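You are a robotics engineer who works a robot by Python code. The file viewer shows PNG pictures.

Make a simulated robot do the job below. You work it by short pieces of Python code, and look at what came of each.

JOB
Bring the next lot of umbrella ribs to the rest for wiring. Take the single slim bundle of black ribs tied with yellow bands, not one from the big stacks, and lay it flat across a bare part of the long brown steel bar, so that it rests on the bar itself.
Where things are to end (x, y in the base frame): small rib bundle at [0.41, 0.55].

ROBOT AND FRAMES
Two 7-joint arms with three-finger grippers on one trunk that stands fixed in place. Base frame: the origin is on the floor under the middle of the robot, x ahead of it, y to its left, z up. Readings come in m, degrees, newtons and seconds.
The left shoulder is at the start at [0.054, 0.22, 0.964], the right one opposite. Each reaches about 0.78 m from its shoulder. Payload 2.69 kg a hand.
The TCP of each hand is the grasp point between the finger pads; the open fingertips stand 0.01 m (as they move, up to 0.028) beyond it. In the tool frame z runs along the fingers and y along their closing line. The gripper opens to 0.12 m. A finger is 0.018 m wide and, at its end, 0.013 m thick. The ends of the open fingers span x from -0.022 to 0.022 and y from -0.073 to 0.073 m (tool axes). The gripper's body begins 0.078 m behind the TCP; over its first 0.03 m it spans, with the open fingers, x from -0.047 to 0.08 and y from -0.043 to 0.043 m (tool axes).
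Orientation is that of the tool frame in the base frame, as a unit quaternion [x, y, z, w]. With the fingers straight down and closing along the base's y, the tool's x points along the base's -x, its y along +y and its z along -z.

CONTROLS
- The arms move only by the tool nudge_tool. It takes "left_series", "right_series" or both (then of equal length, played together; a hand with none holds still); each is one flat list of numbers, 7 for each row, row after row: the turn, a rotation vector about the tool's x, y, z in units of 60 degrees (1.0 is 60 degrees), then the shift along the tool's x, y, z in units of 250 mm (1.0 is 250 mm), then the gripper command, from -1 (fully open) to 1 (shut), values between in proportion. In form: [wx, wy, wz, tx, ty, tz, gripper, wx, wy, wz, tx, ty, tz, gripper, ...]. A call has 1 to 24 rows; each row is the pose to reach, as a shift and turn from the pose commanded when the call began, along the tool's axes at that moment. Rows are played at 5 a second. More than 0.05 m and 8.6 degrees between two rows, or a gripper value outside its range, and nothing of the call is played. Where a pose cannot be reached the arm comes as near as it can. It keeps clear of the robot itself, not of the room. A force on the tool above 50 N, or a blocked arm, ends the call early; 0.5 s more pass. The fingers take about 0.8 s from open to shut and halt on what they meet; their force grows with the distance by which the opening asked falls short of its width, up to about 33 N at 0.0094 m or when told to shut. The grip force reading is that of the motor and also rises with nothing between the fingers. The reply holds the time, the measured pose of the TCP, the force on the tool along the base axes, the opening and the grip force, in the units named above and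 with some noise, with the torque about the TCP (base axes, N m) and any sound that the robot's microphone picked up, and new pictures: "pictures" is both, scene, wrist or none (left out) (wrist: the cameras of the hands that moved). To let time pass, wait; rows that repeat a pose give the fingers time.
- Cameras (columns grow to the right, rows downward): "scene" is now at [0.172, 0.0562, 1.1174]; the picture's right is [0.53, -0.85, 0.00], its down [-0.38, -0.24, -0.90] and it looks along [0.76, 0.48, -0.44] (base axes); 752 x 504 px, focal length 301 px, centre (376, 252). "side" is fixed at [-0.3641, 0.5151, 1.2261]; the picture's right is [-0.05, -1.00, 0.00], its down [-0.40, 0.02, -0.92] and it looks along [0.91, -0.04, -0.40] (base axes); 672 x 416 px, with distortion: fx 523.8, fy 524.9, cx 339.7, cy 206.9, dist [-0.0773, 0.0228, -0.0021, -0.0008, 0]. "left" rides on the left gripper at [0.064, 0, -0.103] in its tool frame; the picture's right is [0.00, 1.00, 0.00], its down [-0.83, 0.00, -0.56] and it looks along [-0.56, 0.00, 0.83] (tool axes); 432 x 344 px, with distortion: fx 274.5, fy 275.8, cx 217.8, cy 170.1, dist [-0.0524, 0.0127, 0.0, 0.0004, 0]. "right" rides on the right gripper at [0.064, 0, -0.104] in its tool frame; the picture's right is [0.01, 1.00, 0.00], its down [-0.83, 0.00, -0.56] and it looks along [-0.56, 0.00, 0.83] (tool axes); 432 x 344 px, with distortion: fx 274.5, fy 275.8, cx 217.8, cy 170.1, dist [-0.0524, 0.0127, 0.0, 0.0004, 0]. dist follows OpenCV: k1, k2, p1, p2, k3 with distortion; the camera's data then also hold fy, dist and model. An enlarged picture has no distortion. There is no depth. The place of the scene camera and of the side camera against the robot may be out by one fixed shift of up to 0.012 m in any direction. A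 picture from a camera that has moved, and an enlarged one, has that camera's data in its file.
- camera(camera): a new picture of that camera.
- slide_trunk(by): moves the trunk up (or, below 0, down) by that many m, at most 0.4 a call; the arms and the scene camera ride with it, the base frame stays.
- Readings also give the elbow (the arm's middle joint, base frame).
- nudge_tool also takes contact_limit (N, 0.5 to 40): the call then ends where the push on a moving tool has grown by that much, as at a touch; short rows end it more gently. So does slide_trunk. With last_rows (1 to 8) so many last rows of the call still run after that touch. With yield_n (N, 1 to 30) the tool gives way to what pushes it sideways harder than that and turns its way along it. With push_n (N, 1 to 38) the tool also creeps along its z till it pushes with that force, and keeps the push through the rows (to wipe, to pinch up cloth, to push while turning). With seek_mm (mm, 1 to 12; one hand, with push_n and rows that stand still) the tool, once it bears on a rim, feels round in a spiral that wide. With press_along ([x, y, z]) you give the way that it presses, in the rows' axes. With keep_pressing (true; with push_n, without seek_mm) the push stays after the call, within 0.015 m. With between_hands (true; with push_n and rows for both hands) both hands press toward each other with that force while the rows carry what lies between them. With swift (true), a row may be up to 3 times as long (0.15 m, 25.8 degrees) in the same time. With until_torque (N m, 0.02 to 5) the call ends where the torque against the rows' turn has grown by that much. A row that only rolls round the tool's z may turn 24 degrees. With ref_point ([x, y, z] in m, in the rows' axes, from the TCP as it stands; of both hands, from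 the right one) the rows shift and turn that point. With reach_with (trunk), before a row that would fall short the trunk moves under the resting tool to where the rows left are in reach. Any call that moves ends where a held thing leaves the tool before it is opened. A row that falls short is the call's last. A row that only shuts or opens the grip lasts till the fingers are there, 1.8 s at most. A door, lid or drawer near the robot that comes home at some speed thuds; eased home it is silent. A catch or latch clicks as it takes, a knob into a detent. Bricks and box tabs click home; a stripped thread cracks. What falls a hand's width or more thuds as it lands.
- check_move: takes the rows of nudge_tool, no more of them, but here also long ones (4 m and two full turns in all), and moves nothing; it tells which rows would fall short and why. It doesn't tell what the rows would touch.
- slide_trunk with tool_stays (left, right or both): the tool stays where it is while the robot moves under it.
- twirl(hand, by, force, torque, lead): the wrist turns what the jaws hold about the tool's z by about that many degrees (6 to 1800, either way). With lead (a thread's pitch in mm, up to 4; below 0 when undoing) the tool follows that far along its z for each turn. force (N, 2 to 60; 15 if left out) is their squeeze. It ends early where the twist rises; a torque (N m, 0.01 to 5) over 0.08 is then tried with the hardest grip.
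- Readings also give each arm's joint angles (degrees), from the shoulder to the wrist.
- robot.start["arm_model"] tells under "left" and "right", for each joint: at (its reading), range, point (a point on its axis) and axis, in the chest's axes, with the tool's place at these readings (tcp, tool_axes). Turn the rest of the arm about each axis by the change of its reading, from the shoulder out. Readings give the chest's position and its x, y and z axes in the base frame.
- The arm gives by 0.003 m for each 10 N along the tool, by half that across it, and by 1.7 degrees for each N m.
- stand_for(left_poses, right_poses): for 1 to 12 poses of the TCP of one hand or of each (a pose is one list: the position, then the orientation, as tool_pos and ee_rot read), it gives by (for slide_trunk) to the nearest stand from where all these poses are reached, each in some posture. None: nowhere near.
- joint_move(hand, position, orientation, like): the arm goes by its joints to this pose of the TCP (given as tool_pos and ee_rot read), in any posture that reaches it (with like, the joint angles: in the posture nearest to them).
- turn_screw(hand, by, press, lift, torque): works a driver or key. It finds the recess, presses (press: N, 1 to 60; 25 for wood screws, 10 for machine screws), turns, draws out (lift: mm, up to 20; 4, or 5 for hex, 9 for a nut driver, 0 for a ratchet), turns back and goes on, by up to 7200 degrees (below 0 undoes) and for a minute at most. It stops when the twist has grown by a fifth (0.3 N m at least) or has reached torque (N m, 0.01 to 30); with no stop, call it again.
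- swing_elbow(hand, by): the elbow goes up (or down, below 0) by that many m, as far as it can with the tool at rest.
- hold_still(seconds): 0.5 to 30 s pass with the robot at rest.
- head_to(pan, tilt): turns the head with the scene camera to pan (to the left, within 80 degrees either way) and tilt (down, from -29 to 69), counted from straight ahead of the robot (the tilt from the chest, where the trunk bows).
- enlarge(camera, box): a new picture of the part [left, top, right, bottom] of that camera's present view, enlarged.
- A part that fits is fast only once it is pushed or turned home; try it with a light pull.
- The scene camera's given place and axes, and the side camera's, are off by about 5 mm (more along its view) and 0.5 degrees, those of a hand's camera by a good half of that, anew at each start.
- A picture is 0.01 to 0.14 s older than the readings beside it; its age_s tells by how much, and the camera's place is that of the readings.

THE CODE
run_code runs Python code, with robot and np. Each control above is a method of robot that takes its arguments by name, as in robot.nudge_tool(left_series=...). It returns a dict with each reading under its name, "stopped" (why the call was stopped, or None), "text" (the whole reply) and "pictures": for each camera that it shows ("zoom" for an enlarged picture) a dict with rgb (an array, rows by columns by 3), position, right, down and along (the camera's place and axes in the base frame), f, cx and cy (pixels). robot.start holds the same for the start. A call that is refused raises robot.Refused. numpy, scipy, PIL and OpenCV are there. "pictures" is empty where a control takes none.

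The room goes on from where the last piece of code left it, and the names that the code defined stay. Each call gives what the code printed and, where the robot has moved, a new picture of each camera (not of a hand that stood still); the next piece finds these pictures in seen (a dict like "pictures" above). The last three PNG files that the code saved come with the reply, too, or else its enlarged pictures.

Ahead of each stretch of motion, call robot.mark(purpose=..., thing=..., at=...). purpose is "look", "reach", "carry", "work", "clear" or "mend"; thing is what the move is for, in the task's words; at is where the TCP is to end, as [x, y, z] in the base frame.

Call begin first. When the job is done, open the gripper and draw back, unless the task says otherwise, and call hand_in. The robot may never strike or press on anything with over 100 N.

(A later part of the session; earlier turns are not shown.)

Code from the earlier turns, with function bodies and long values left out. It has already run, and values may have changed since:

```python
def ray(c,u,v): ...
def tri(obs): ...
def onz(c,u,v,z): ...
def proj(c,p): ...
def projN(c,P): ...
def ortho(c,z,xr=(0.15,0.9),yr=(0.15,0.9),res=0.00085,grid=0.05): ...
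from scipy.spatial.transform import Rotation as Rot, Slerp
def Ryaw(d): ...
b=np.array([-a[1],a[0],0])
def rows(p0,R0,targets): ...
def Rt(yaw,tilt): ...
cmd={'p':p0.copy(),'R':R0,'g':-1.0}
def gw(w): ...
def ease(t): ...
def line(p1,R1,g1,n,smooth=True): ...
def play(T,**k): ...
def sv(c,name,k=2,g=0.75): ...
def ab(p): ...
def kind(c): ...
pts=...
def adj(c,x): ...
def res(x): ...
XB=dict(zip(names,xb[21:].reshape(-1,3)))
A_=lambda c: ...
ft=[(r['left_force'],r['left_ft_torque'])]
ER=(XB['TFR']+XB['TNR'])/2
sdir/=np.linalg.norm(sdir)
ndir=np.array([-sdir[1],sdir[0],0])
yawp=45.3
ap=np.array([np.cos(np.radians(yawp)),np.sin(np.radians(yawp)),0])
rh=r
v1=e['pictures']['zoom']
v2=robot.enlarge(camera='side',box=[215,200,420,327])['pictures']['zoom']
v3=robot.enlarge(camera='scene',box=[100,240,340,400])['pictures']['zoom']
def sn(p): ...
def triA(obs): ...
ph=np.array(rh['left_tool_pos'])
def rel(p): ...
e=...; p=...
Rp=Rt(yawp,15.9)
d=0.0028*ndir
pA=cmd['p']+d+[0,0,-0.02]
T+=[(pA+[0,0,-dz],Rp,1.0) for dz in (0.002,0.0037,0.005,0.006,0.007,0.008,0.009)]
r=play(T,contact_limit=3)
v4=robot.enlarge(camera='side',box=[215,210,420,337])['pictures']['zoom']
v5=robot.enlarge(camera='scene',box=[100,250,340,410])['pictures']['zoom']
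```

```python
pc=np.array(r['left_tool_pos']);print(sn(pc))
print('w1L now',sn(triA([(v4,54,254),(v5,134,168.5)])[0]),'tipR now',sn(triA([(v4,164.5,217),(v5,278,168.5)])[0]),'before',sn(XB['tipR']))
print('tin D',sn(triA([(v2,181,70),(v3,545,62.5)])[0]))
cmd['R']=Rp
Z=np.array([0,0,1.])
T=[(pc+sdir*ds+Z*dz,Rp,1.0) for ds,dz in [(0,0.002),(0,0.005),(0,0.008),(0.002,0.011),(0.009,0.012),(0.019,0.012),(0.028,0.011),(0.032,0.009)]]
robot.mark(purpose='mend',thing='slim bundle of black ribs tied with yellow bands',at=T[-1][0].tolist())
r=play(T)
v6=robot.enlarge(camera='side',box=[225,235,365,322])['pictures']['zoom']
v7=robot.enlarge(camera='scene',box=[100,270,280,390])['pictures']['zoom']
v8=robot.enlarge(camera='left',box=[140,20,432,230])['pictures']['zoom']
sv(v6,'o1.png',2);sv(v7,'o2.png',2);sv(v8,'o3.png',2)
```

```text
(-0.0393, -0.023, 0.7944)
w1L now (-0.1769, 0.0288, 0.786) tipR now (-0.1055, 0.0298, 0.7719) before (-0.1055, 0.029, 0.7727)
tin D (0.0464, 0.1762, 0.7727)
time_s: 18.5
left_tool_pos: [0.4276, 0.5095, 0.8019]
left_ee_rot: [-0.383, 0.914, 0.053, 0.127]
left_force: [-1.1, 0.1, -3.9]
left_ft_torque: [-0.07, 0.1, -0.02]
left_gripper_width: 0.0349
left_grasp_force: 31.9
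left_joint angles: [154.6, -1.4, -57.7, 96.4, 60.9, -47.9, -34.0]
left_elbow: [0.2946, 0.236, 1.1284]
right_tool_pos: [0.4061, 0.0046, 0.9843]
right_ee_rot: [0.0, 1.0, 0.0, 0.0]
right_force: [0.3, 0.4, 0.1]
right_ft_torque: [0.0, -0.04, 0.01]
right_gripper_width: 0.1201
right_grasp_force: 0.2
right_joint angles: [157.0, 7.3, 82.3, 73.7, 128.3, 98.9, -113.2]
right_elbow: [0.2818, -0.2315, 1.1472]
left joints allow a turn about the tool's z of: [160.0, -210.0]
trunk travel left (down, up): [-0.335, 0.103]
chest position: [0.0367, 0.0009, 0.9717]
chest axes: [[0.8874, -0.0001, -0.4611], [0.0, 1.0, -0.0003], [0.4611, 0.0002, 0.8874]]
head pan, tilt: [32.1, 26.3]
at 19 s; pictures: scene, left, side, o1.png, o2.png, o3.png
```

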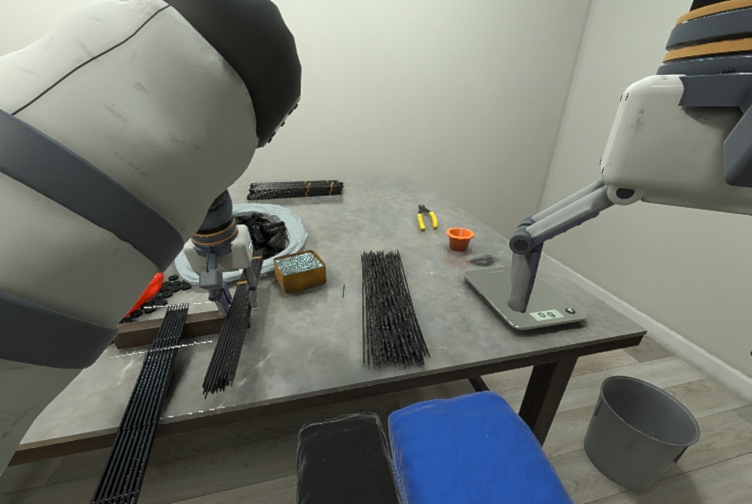

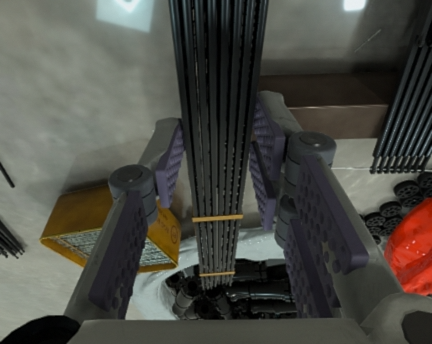

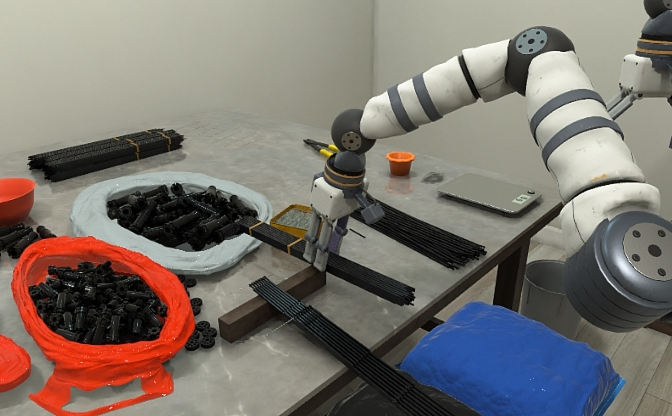

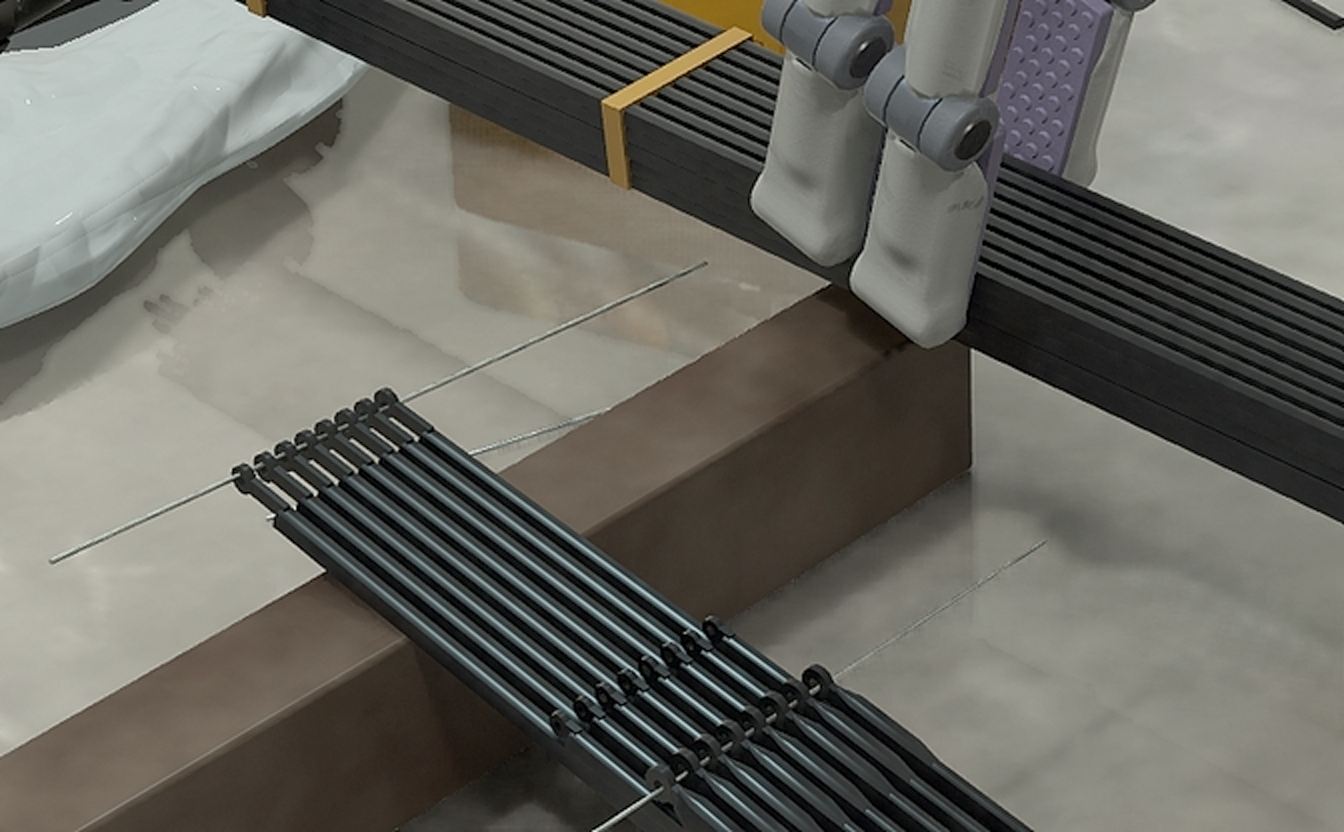

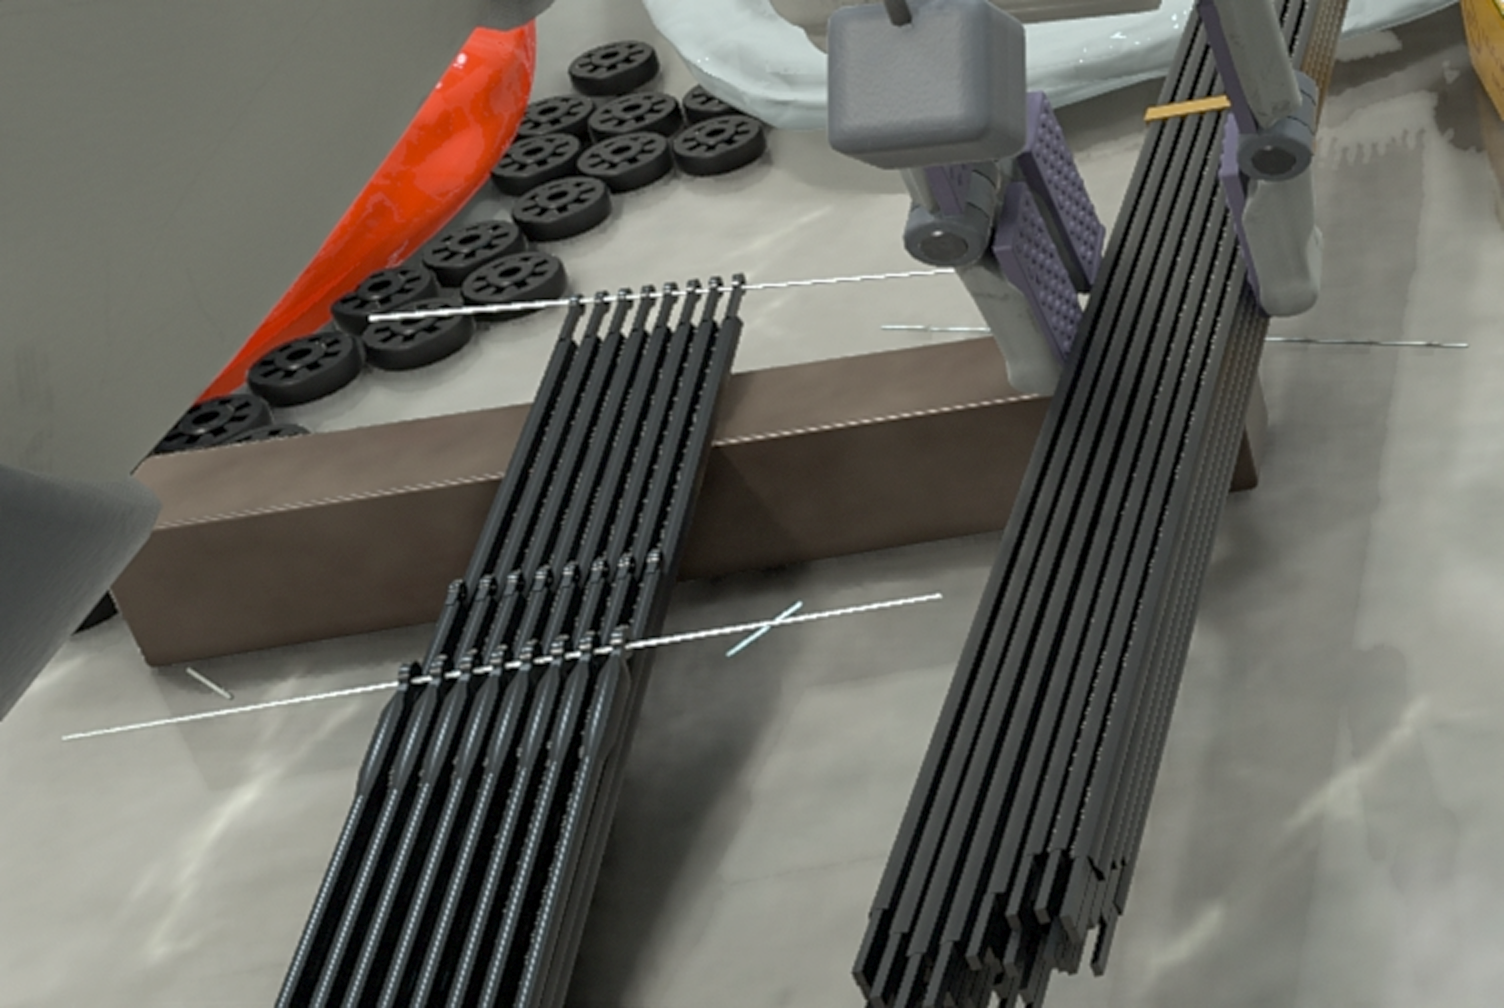

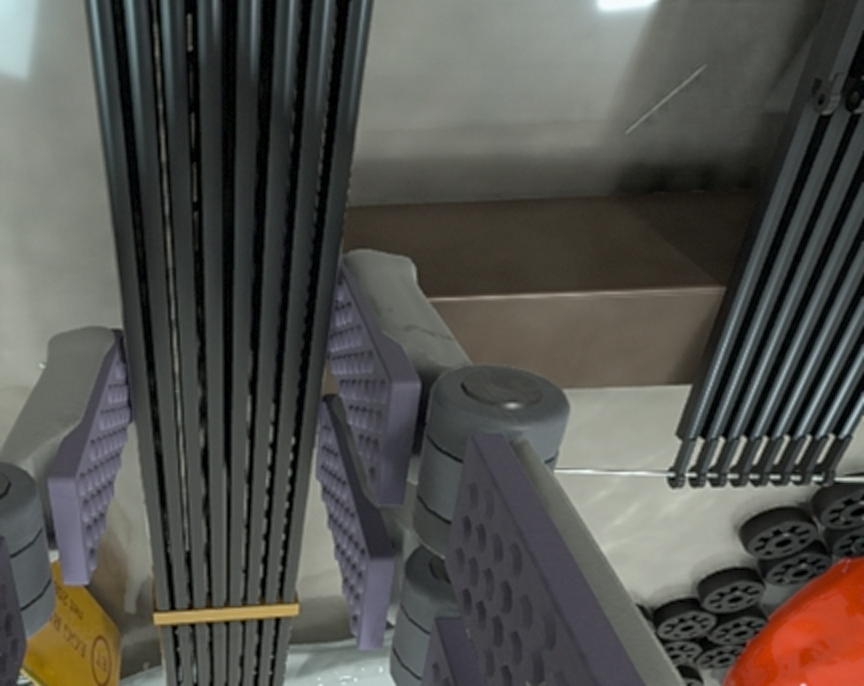

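```python
pc=np.array(r['left_tool_pos']);print(sn(pc),'cmd',sn(cmd['p']))
print('w1L now',sn(triA([(v6,26,280.5),(v7,185,159.5)])[0]),'w2R',sn(triA([(v6,523,271),(v7,470,298)])[0]))
print('edges',[sn(onz(A_(v8),u/2,v/2,0.757)) for u,v in [(440,298),(720,287),(570,388),(690,384)]])
def at(s,n,z):
    p=ER+s*sdir+n*ndir;p[2]=z;return p
cmd['p']=(cmd['p']+pc)/2
T=[(at(s,n,z),Rp,1.0) for s,n,z in [(-0.007,-0.0227,0.800),(-0.007,-0.023,0.797),(-0.008,-0.0235,0.795),(-0.010,-0.0235,0.794)]+[(s,-0.0235,0.794) for s in (-0.013,-0.016,-0.019,-0.022,-0.025,-0.028,-0.031,-0.033)]]
robot.mark(purpose='carry',thing='slim bundle of black ribs tied with yellow bands',at=T[-1][0].tolist())
r=play(T,contact_limit=6)
print(sn(r['left_tool_pos']))
v6=robot.enlarge(camera='side',box=[225,235,365,322])['pictures']['zoom']
v7=robot.enlarge(camera='scene',box=[100,270,280,390])['pictures']['zoom']
v8=robot.enlarge(camera='left',box=[140,20,432,230])['pictures']['zoom']
sv(v6,'o1.png',2);sv(v7,'o2.png',2);sv(v8,'o3.png',2)
```

```text
(-0.0064, -0.0214, 0.8019) cmd (-0.0073, -0.023, 0.8034)
w1L now (-0.1785, 0.031, 0.7749) w2R (-0.0495, -0.073, 0.7557)
edges [(-0.0502, -0.0138, 0.757), (-0.1046, -0.0133, 0.757), (-0.0828, 0.0124, 0.757), (-0.1089, 0.0127, 0.757)]
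time_s: 21.4
left_tool_pos: [0.4059, 0.5254, 0.7943]
left_ee_rot: [-0.383, 0.913, 0.053, 0.128]
left_force: [0.7, 0.1, -3.4]
left_ft_torque: [-0.08, 0.05, 0.03]
left_gripper_width: 0.0349
left_grasp_force: 32.2
left_joint angles: [156.1, 2.2, -57.5, 98.7, 61.4, -45.1, -39.2]
left_elbow: [0.2905, 0.2542, 1.1343]
right_tool_pos: [0.406, 0.0045, 0.9844]
right_ee_rot: [0.0, 1.0, 0.0, -0.001]
right_force: [0.6, -0.1, 0.1]
right_ft_torque: [0.01, 0.01, 0.01]
right_gripper_width: 0.1201
right_grasp_force: 0.0
right_joint angles: [157.0, 7.3, 82.3, 73.7, 128.3, 98.9, -113.2]
right_elbow: [0.2818, -0.2315, 1.1472]
left joints allow a turn about the tool's z of: [150.0, -220.0]
trunk travel left (down, up): [-0.335, 0.103]
chest position: [0.0366, 0.0007, 0.9717]
chest axes: [[0.8875, -0.0001, -0.4608], [0.0, 1.0, -0.0002], [0.4608, 0.0001, 0.8875]]
head pan, tilt: [32.1, 26.3]
(-0.0332, -0.024, 0.7943)
at 23 s; pictures: scene, left, side, o1.png, o2.png, o3.png
```

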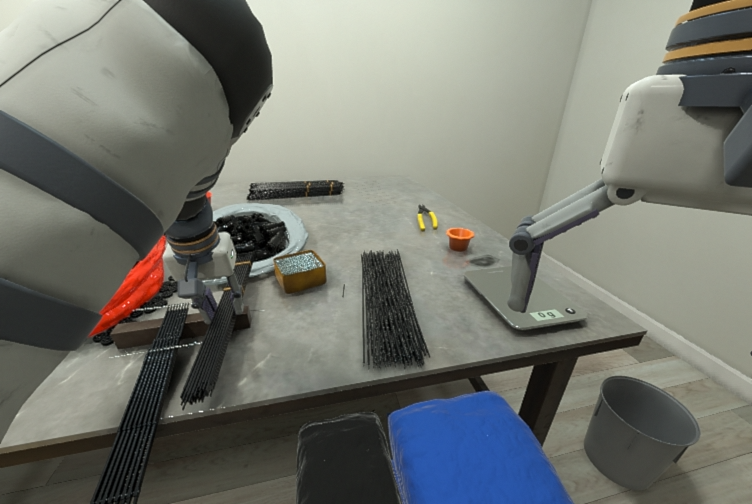

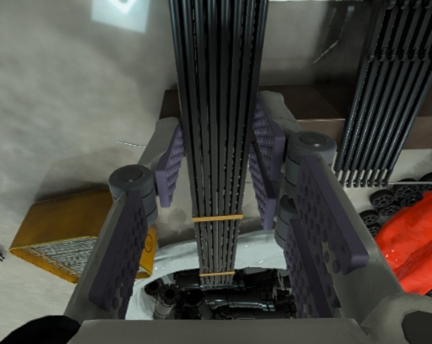

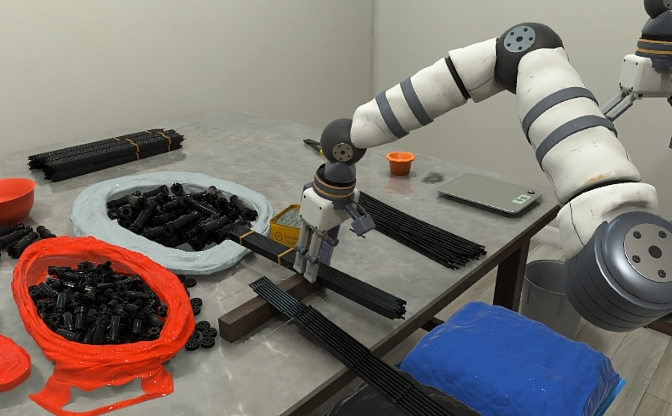

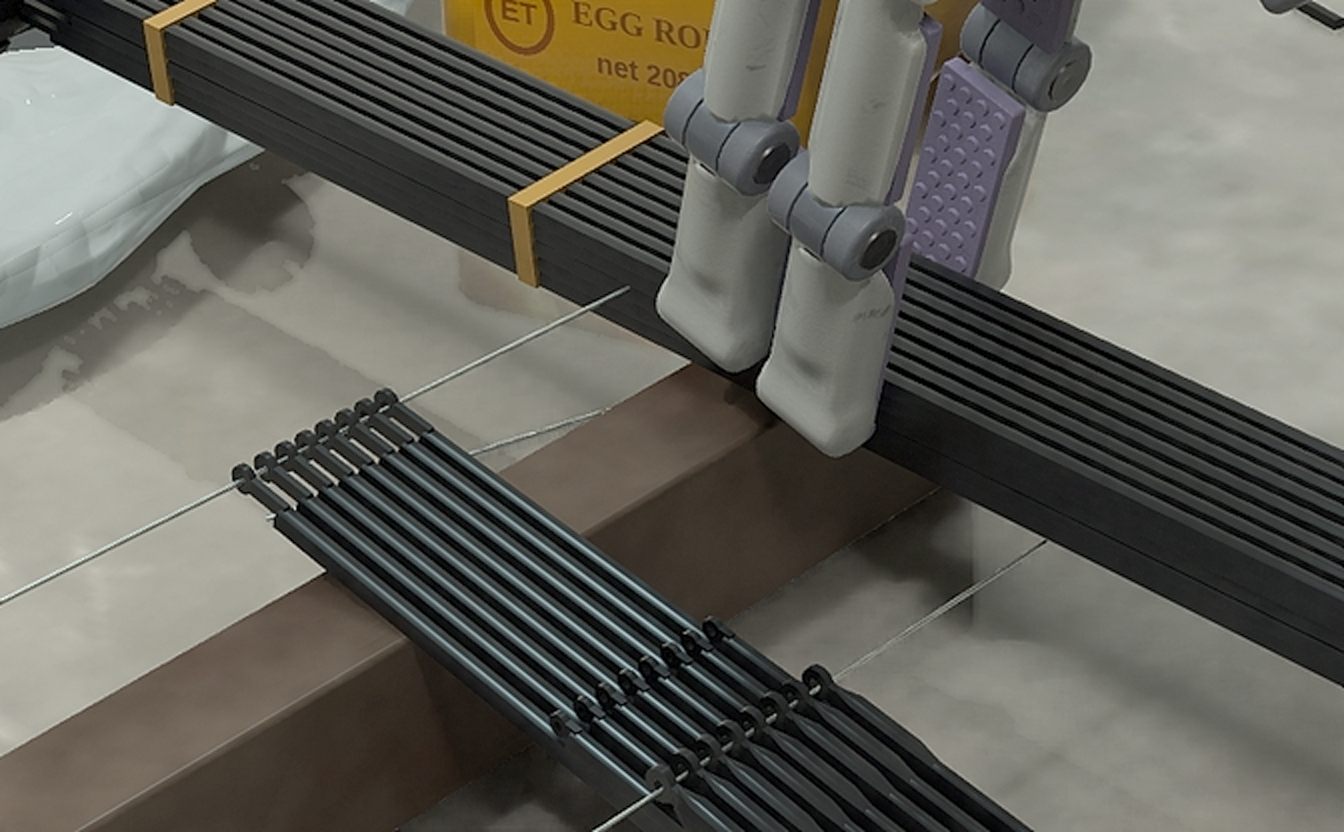

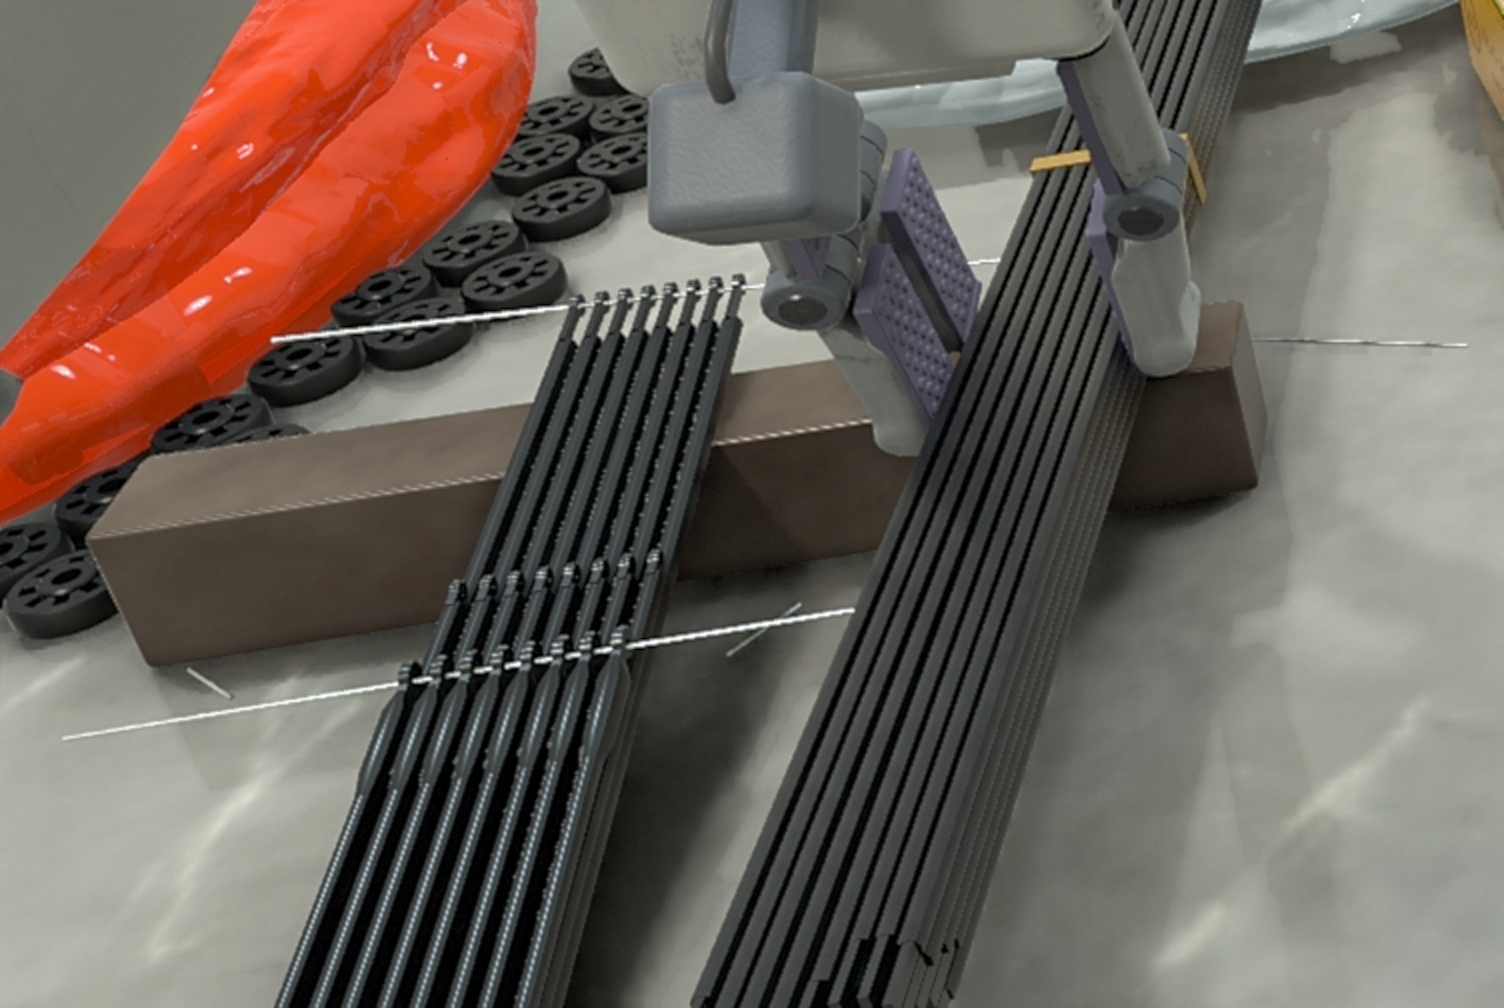

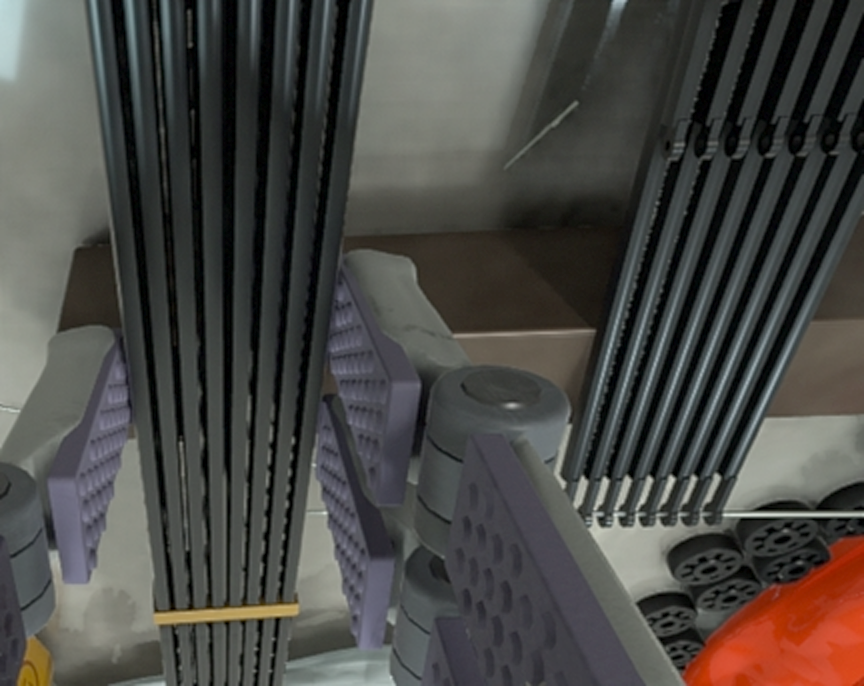

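```python
print('edges',[sn(onz(A_(v8),u/2,v/2,0.757)) for u,v in [(455,333),(590,329),(770,416),(860,413)]])
pc=np.array(r['left_tool_pos']);cmd['p']=(cmd['p']+pc)/2
Rq=Rt(46.6,15.65);sl=Slerp([0,1],Rot.concatenate([cmd['R'],Rq]))
T=[(at(s,n,z),sl(k),1.0) for s,n,z,k in [(-0.031,-0.0245,0.7938,0.4),(-0.0293,-0.025,0.793,0.85),(-0.029,-0.025,0.792,1),(-0.029,-0.025,0.7912,1),(-0.029,-0.025,0.7904,1),(-0.029,-0.025,0.7896,1),(-0.029,-0.025,0.7888,1),(-0.029,-0.025,0.788,1)]]
robot.mark(purpose='carry',thing='slim bundle of black ribs tied with yellow bands',at=at(-0.029,-0.025,0.790).tolist())
r=play(T,contact_limit=5)
print(sn(r['left_tool_pos']))
v6=robot.enlarge(camera='side',box=[225,235,365,322])['pictures']['zoom']
v7=robot.enlarge(camera='scene',box=[100,250,340,410])['pictures']['zoom']
sv(v6,'o1.png',2);sv(v7,'o2.png',2)
```

```text
edges [(-0.0791, -0.0123, 0.757), (-0.105, -0.0118, 0.757), (-0.1512, 0.0146, 0.757), (-0.1702, 0.0149, 0.757)]
time_s: 24.3
left_tool_pos: [0.4082, 0.5213, 0.7943]
left_ee_rot: [-0.393, 0.909, 0.053, 0.126]
left_force: [-0.9, 0.6, -3.0]
left_ft_torque: [-0.03, 0.07, 0.01]
left_gripper_width: 0.0349
left_grasp_force: 31.8
left_joint angles: [155.8, 1.2, -57.4, 99.0, 61.4, -45.1, -37.2]
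left_elbow: [0.2914, 0.2463, 1.1311]
right_tool_pos: [0.4059, 0.0045, 0.9844]
right_ee_rot: [0.0, 1.0, 0.0, -0.001]
right_force: [-0.8, 0.9, -0.2]
right_ft_torque: [0.01, -0.01, 0.0]
right_gripper_width: 0.1201
right_grasp_force: 0.0
right_joint angles: [157.0, 7.3, 82.3, 73.7, 128.3, 98.9, -113.2]
right_elbow: [0.2818, -0.2315, 1.1472]
left joints allow a turn about the tool's z of: [160.0, -210.0]
trunk travel left (down, up): [-0.335, 0.103]
chest position: [0.0366, 0.0007, 0.9717]
chest axes: [[0.8875, -0.0001, -0.4609], [0.0, 1.0, -0.0001], [0.4609, 0.0001, 0.8875]]
head pan, tilt: [32.1, 26.3]
stopped in row 5 (left hand): the force on the tool changed by as much as was asked; the commanded pose now lies on the row's line, as far along as the tool got
(-0.0287, -0.0256, 0.7943)
at 25 s; pictures: scene, left, side, o1.png, o2.png
```

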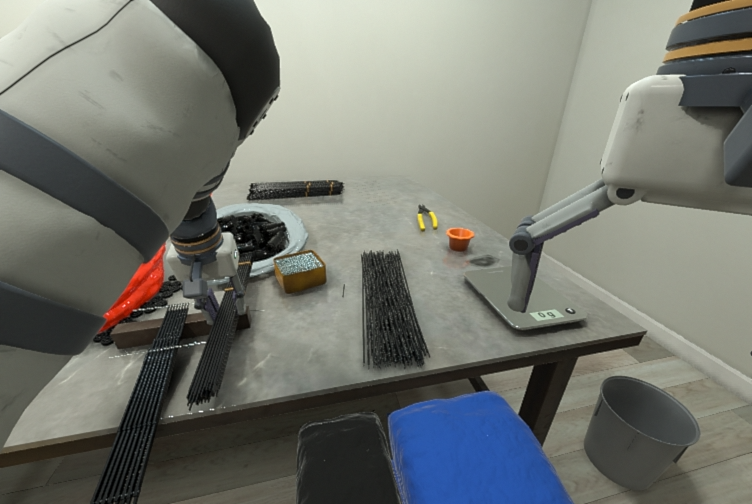

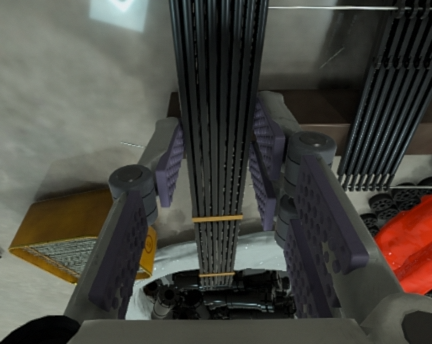

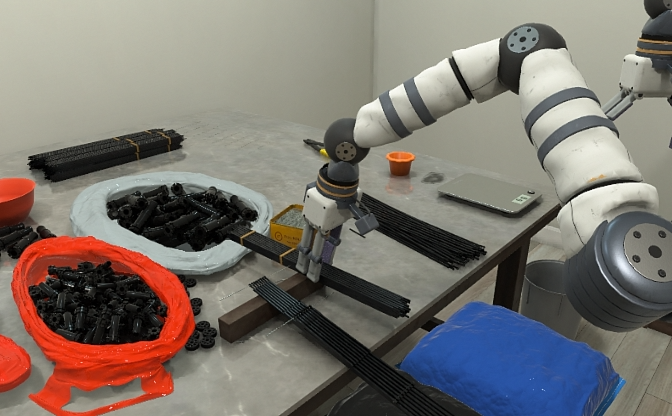

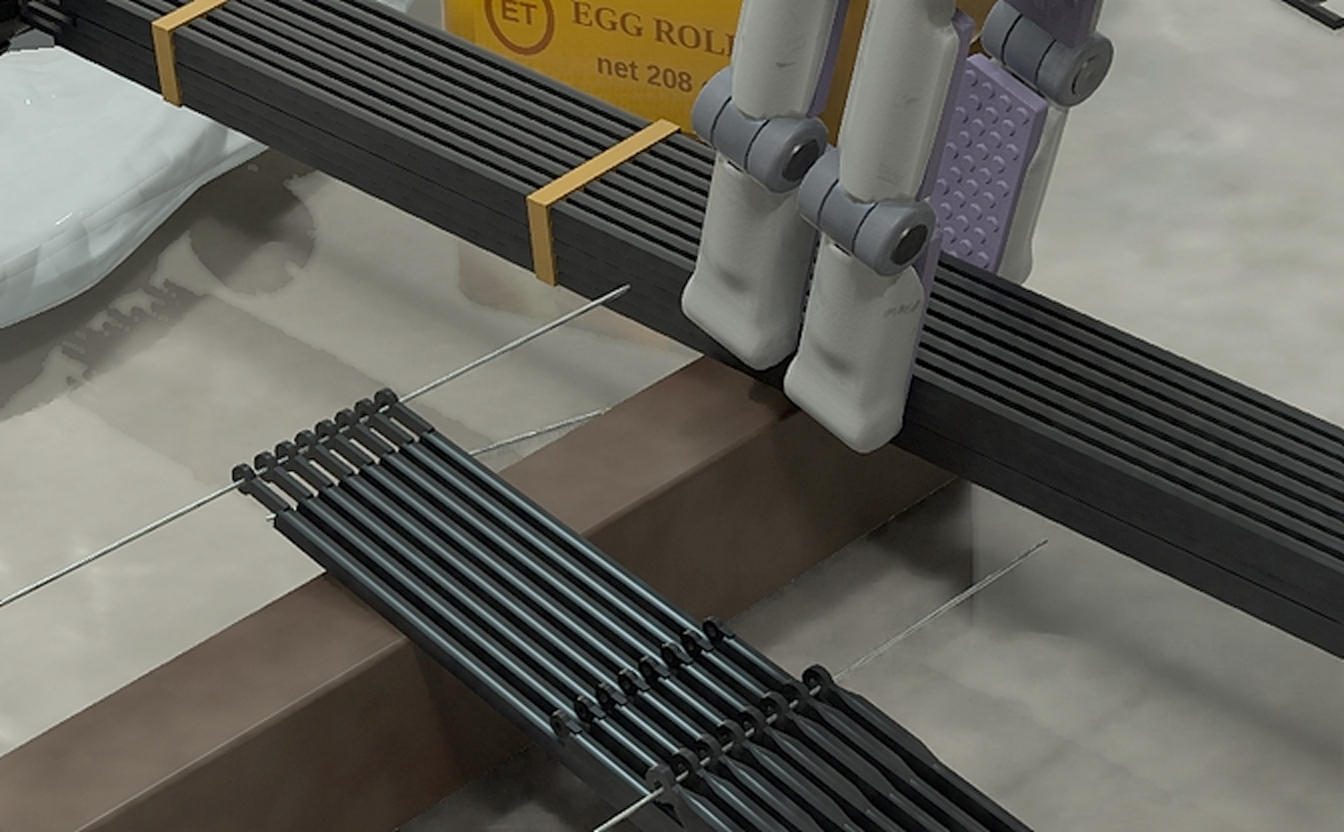

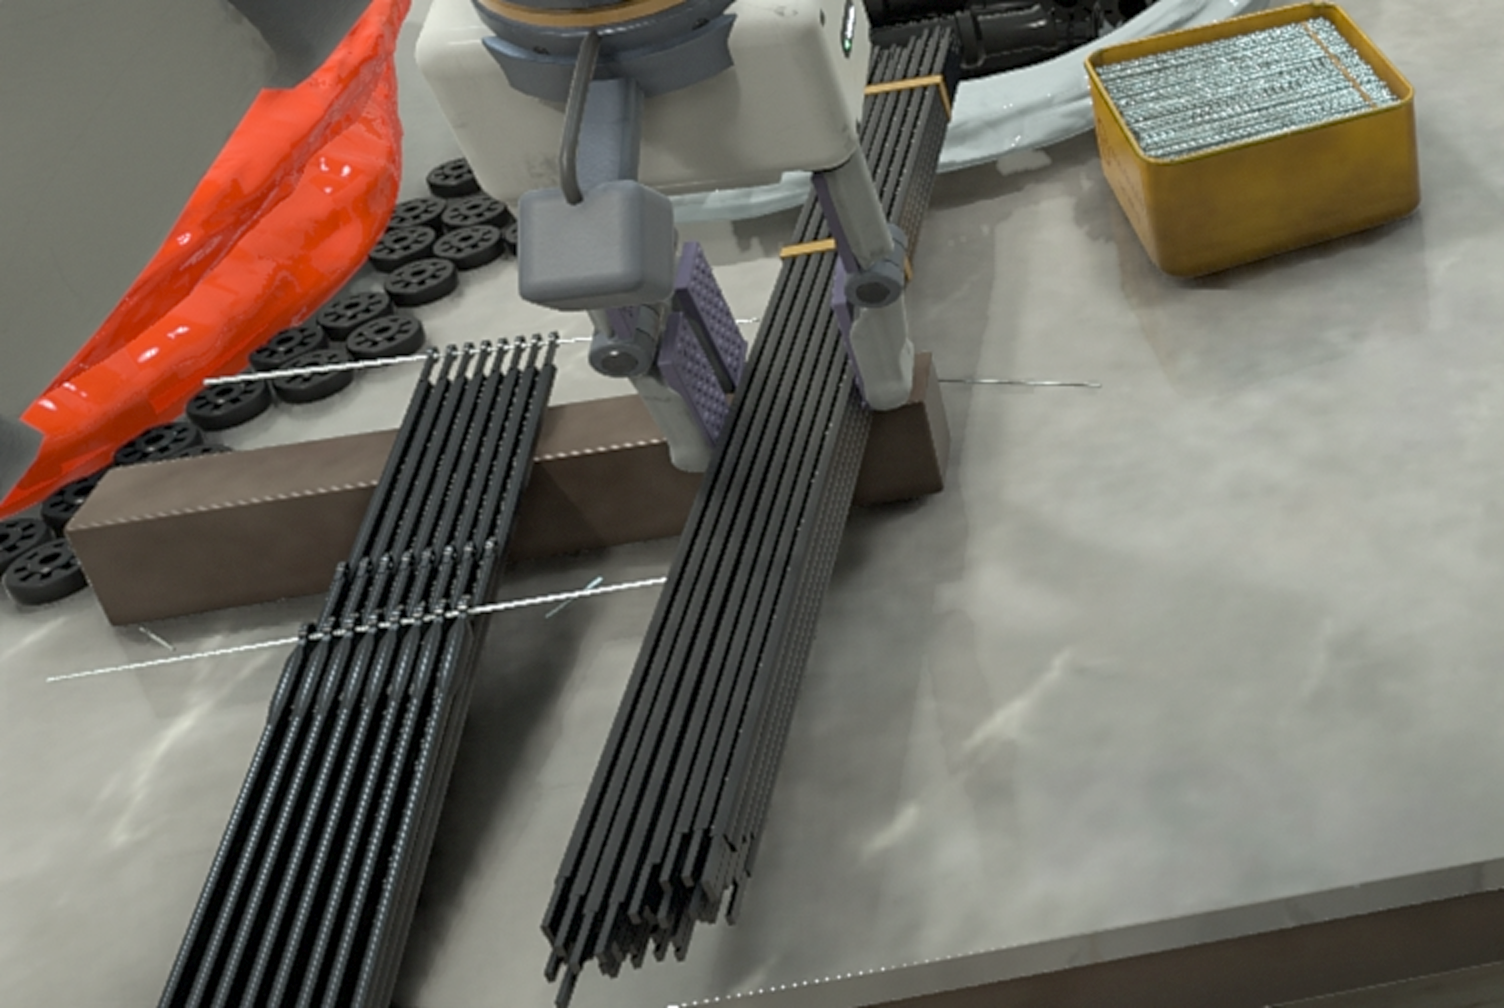

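```python
pc=np.array(r['left_tool_pos']);Rq=cmd['R']
pd=pc-0.0012*Z+0.0005*ndir
T=[(pc-0.0007*Z+0.0005*ndir,Rq,1.0),(pd,Rq,gw(0.025)),(pd,Rq,gw(0.031)),(pd,Rq,gw(0.036)),(pd,Rq,gw(0.042)),(pd,Rq,gw(0.051)),(pd,Rq,gw(0.062))]
robot.mark(purpose='clear',thing='slim bundle of black ribs tied with yellow bands',at=pd.tolist())
r=play(T)
v6=robot.enlarge(camera='side',box=[215,210,420,337])['pictures']['zoom']
sv(v6,'o1.png',2)
```

```text
time_s: 28.2
left_tool_pos: [0.4084, 0.5217, 0.7925]
left_ee_rot: [-0.392, 0.91, 0.051, 0.126]
left_force: [0.0, -0.3, 0.8]
left_mean force: [-0.04, -0.11, -0.13]
left_ft_torque: [-0.01, -0.04, -0.01]
left_gripper_width: 0.0624
left_grasp_force: 0.0
left_joint angles: [155.7, 1.6, -57.2, 98.7, 61.3, -45.2, -37.1]
left_elbow: [0.2904, 0.2529, 1.1313]
right_tool_pos: [0.4058, 0.0043, 0.9844]
right_ee_rot: [0.0, 1.0, 0.0, 0.0]
right_force: [0.5, -0.4, -0.3]
right_mean force: [-0.05, -0.17, -0.04]
right_ft_torque: [0.02, -0.01, -0.01]
right_gripper_width: 0.1201
right_grasp_force: 0.1
right_joint angles: [157.0, 7.3, 82.3, 73.7, 128.3, 98.9, -113.2]
right_elbow: [0.2818, -0.2315, 1.1472]
left joints allow a turn about the tool's z of: [160.0, -210.0]
trunk travel left (down, up): [-0.335, 0.103]
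chest position: [0.0365, 0.0006, 0.9717]
chest axes: [[0.8875, 0.0, -0.4608], [0.0, 1.0, 0.0], [0.4608, 0.0, 0.8875]]
head pan, tilt: [32.1, 26.3]
at 29 s; pictures: scene, left, side, o1.png
```

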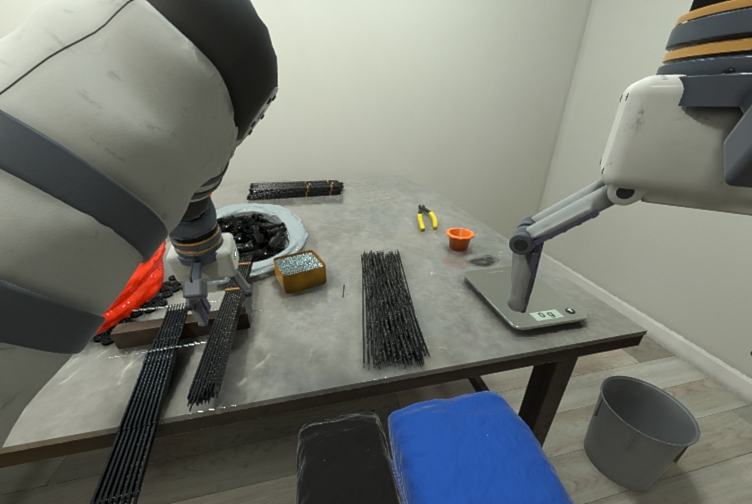

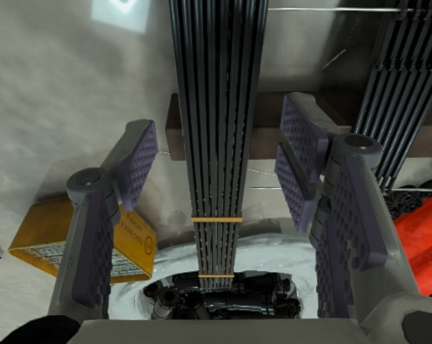

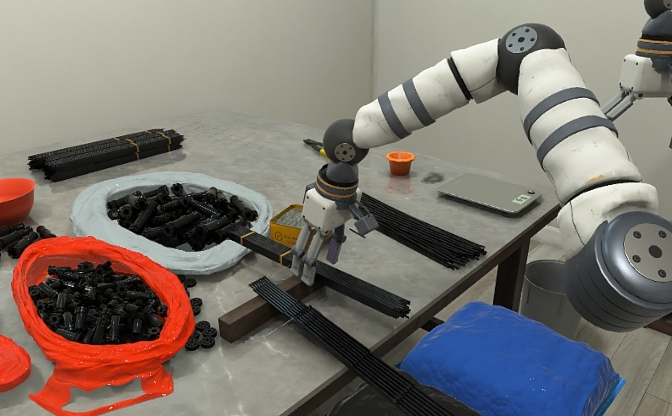

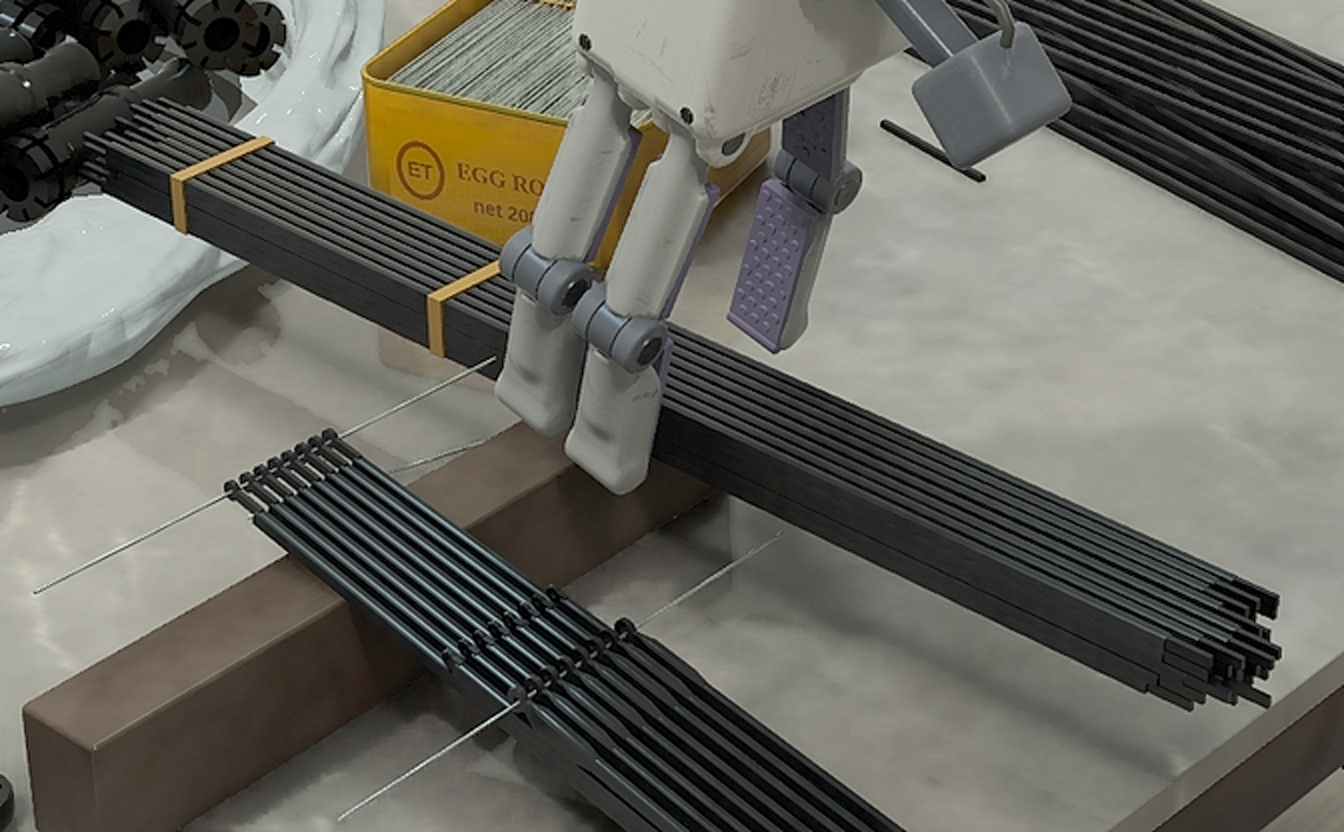

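```python
end=cmd['p']+0.11*Z-0.012*ndir
T=line(end,Rq,cmd['g'],8)
T=[(p,R,g if i<3 else g+(-1-g)*min(1,(i-2)/4)) for i,(p,R,g) in enumerate(T)]
ck=robot.check_move(left_series=rows(cmd['p'],cmd['R'],T))['text'];print(ck)
if 'every row' in ck:
    robot.mark(purpose='clear',thing='slim bundle of black ribs tied with yellow bands',at=end.tolist())
    r=play(T)
    v6=robot.enlarge(camera='side',box=[215,210,420,337])['pictures']['zoom']
    v7=robot.enlarge(camera='scene',box=[100,250,340,410])['pictures']['zoom']
    sv(v6,'o1.png',2);sv(v7,'o2.png',2)
```

```text
every row is in reach
time_s: 33.6
left_tool_pos: [0.4005, 0.5111, 0.9012]
left_ee_rot: [-0.392, 0.91, 0.051, 0.125]
left_force: [0.2, 0.8, 0.1]
left_ft_torque: [-0.01, 0.02, 0.0]
left_gripper_width: 0.1196
left_grasp_force: 0.1
left_joint angles: [159.3, -6.3, -72.1, 94.2, 57.0, -64.8, -32.6]
left_elbow: [0.279, 0.2135, 1.1497]
right_tool_pos: [0.4058, 0.0043, 0.9844]
right_ee_rot: [0.0, 1.0, 0.0, -0.001]
right_force: [-0.6, 0.2, 0.8]
right_ft_torque: [-0.01, 0.03, -0.01]
right_gripper_width: 0.1201
right_grasp_force: 0.1
right_joint angles: [157.0, 7.3, 82.3, 73.7, 128.3, 98.9, -113.2]
right_elbow: [0.2818, -0.2315, 1.1472]
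left joints allow a turn about the tool's z of: [150.0, -210.0]
trunk travel left (down, up): [-0.335, 0.103]
chest position: [0.0364, 0.0006, 0.9719]
chest axes: [[0.8877, 0.0, -0.4604], [0.0, 1.0, 0.0], [0.4604, 0.0, 0.8877]]
head pan, tilt: [32.1, 26.3]
at 34 s; pictures: scene, left, side, o1.png, o2.png
```

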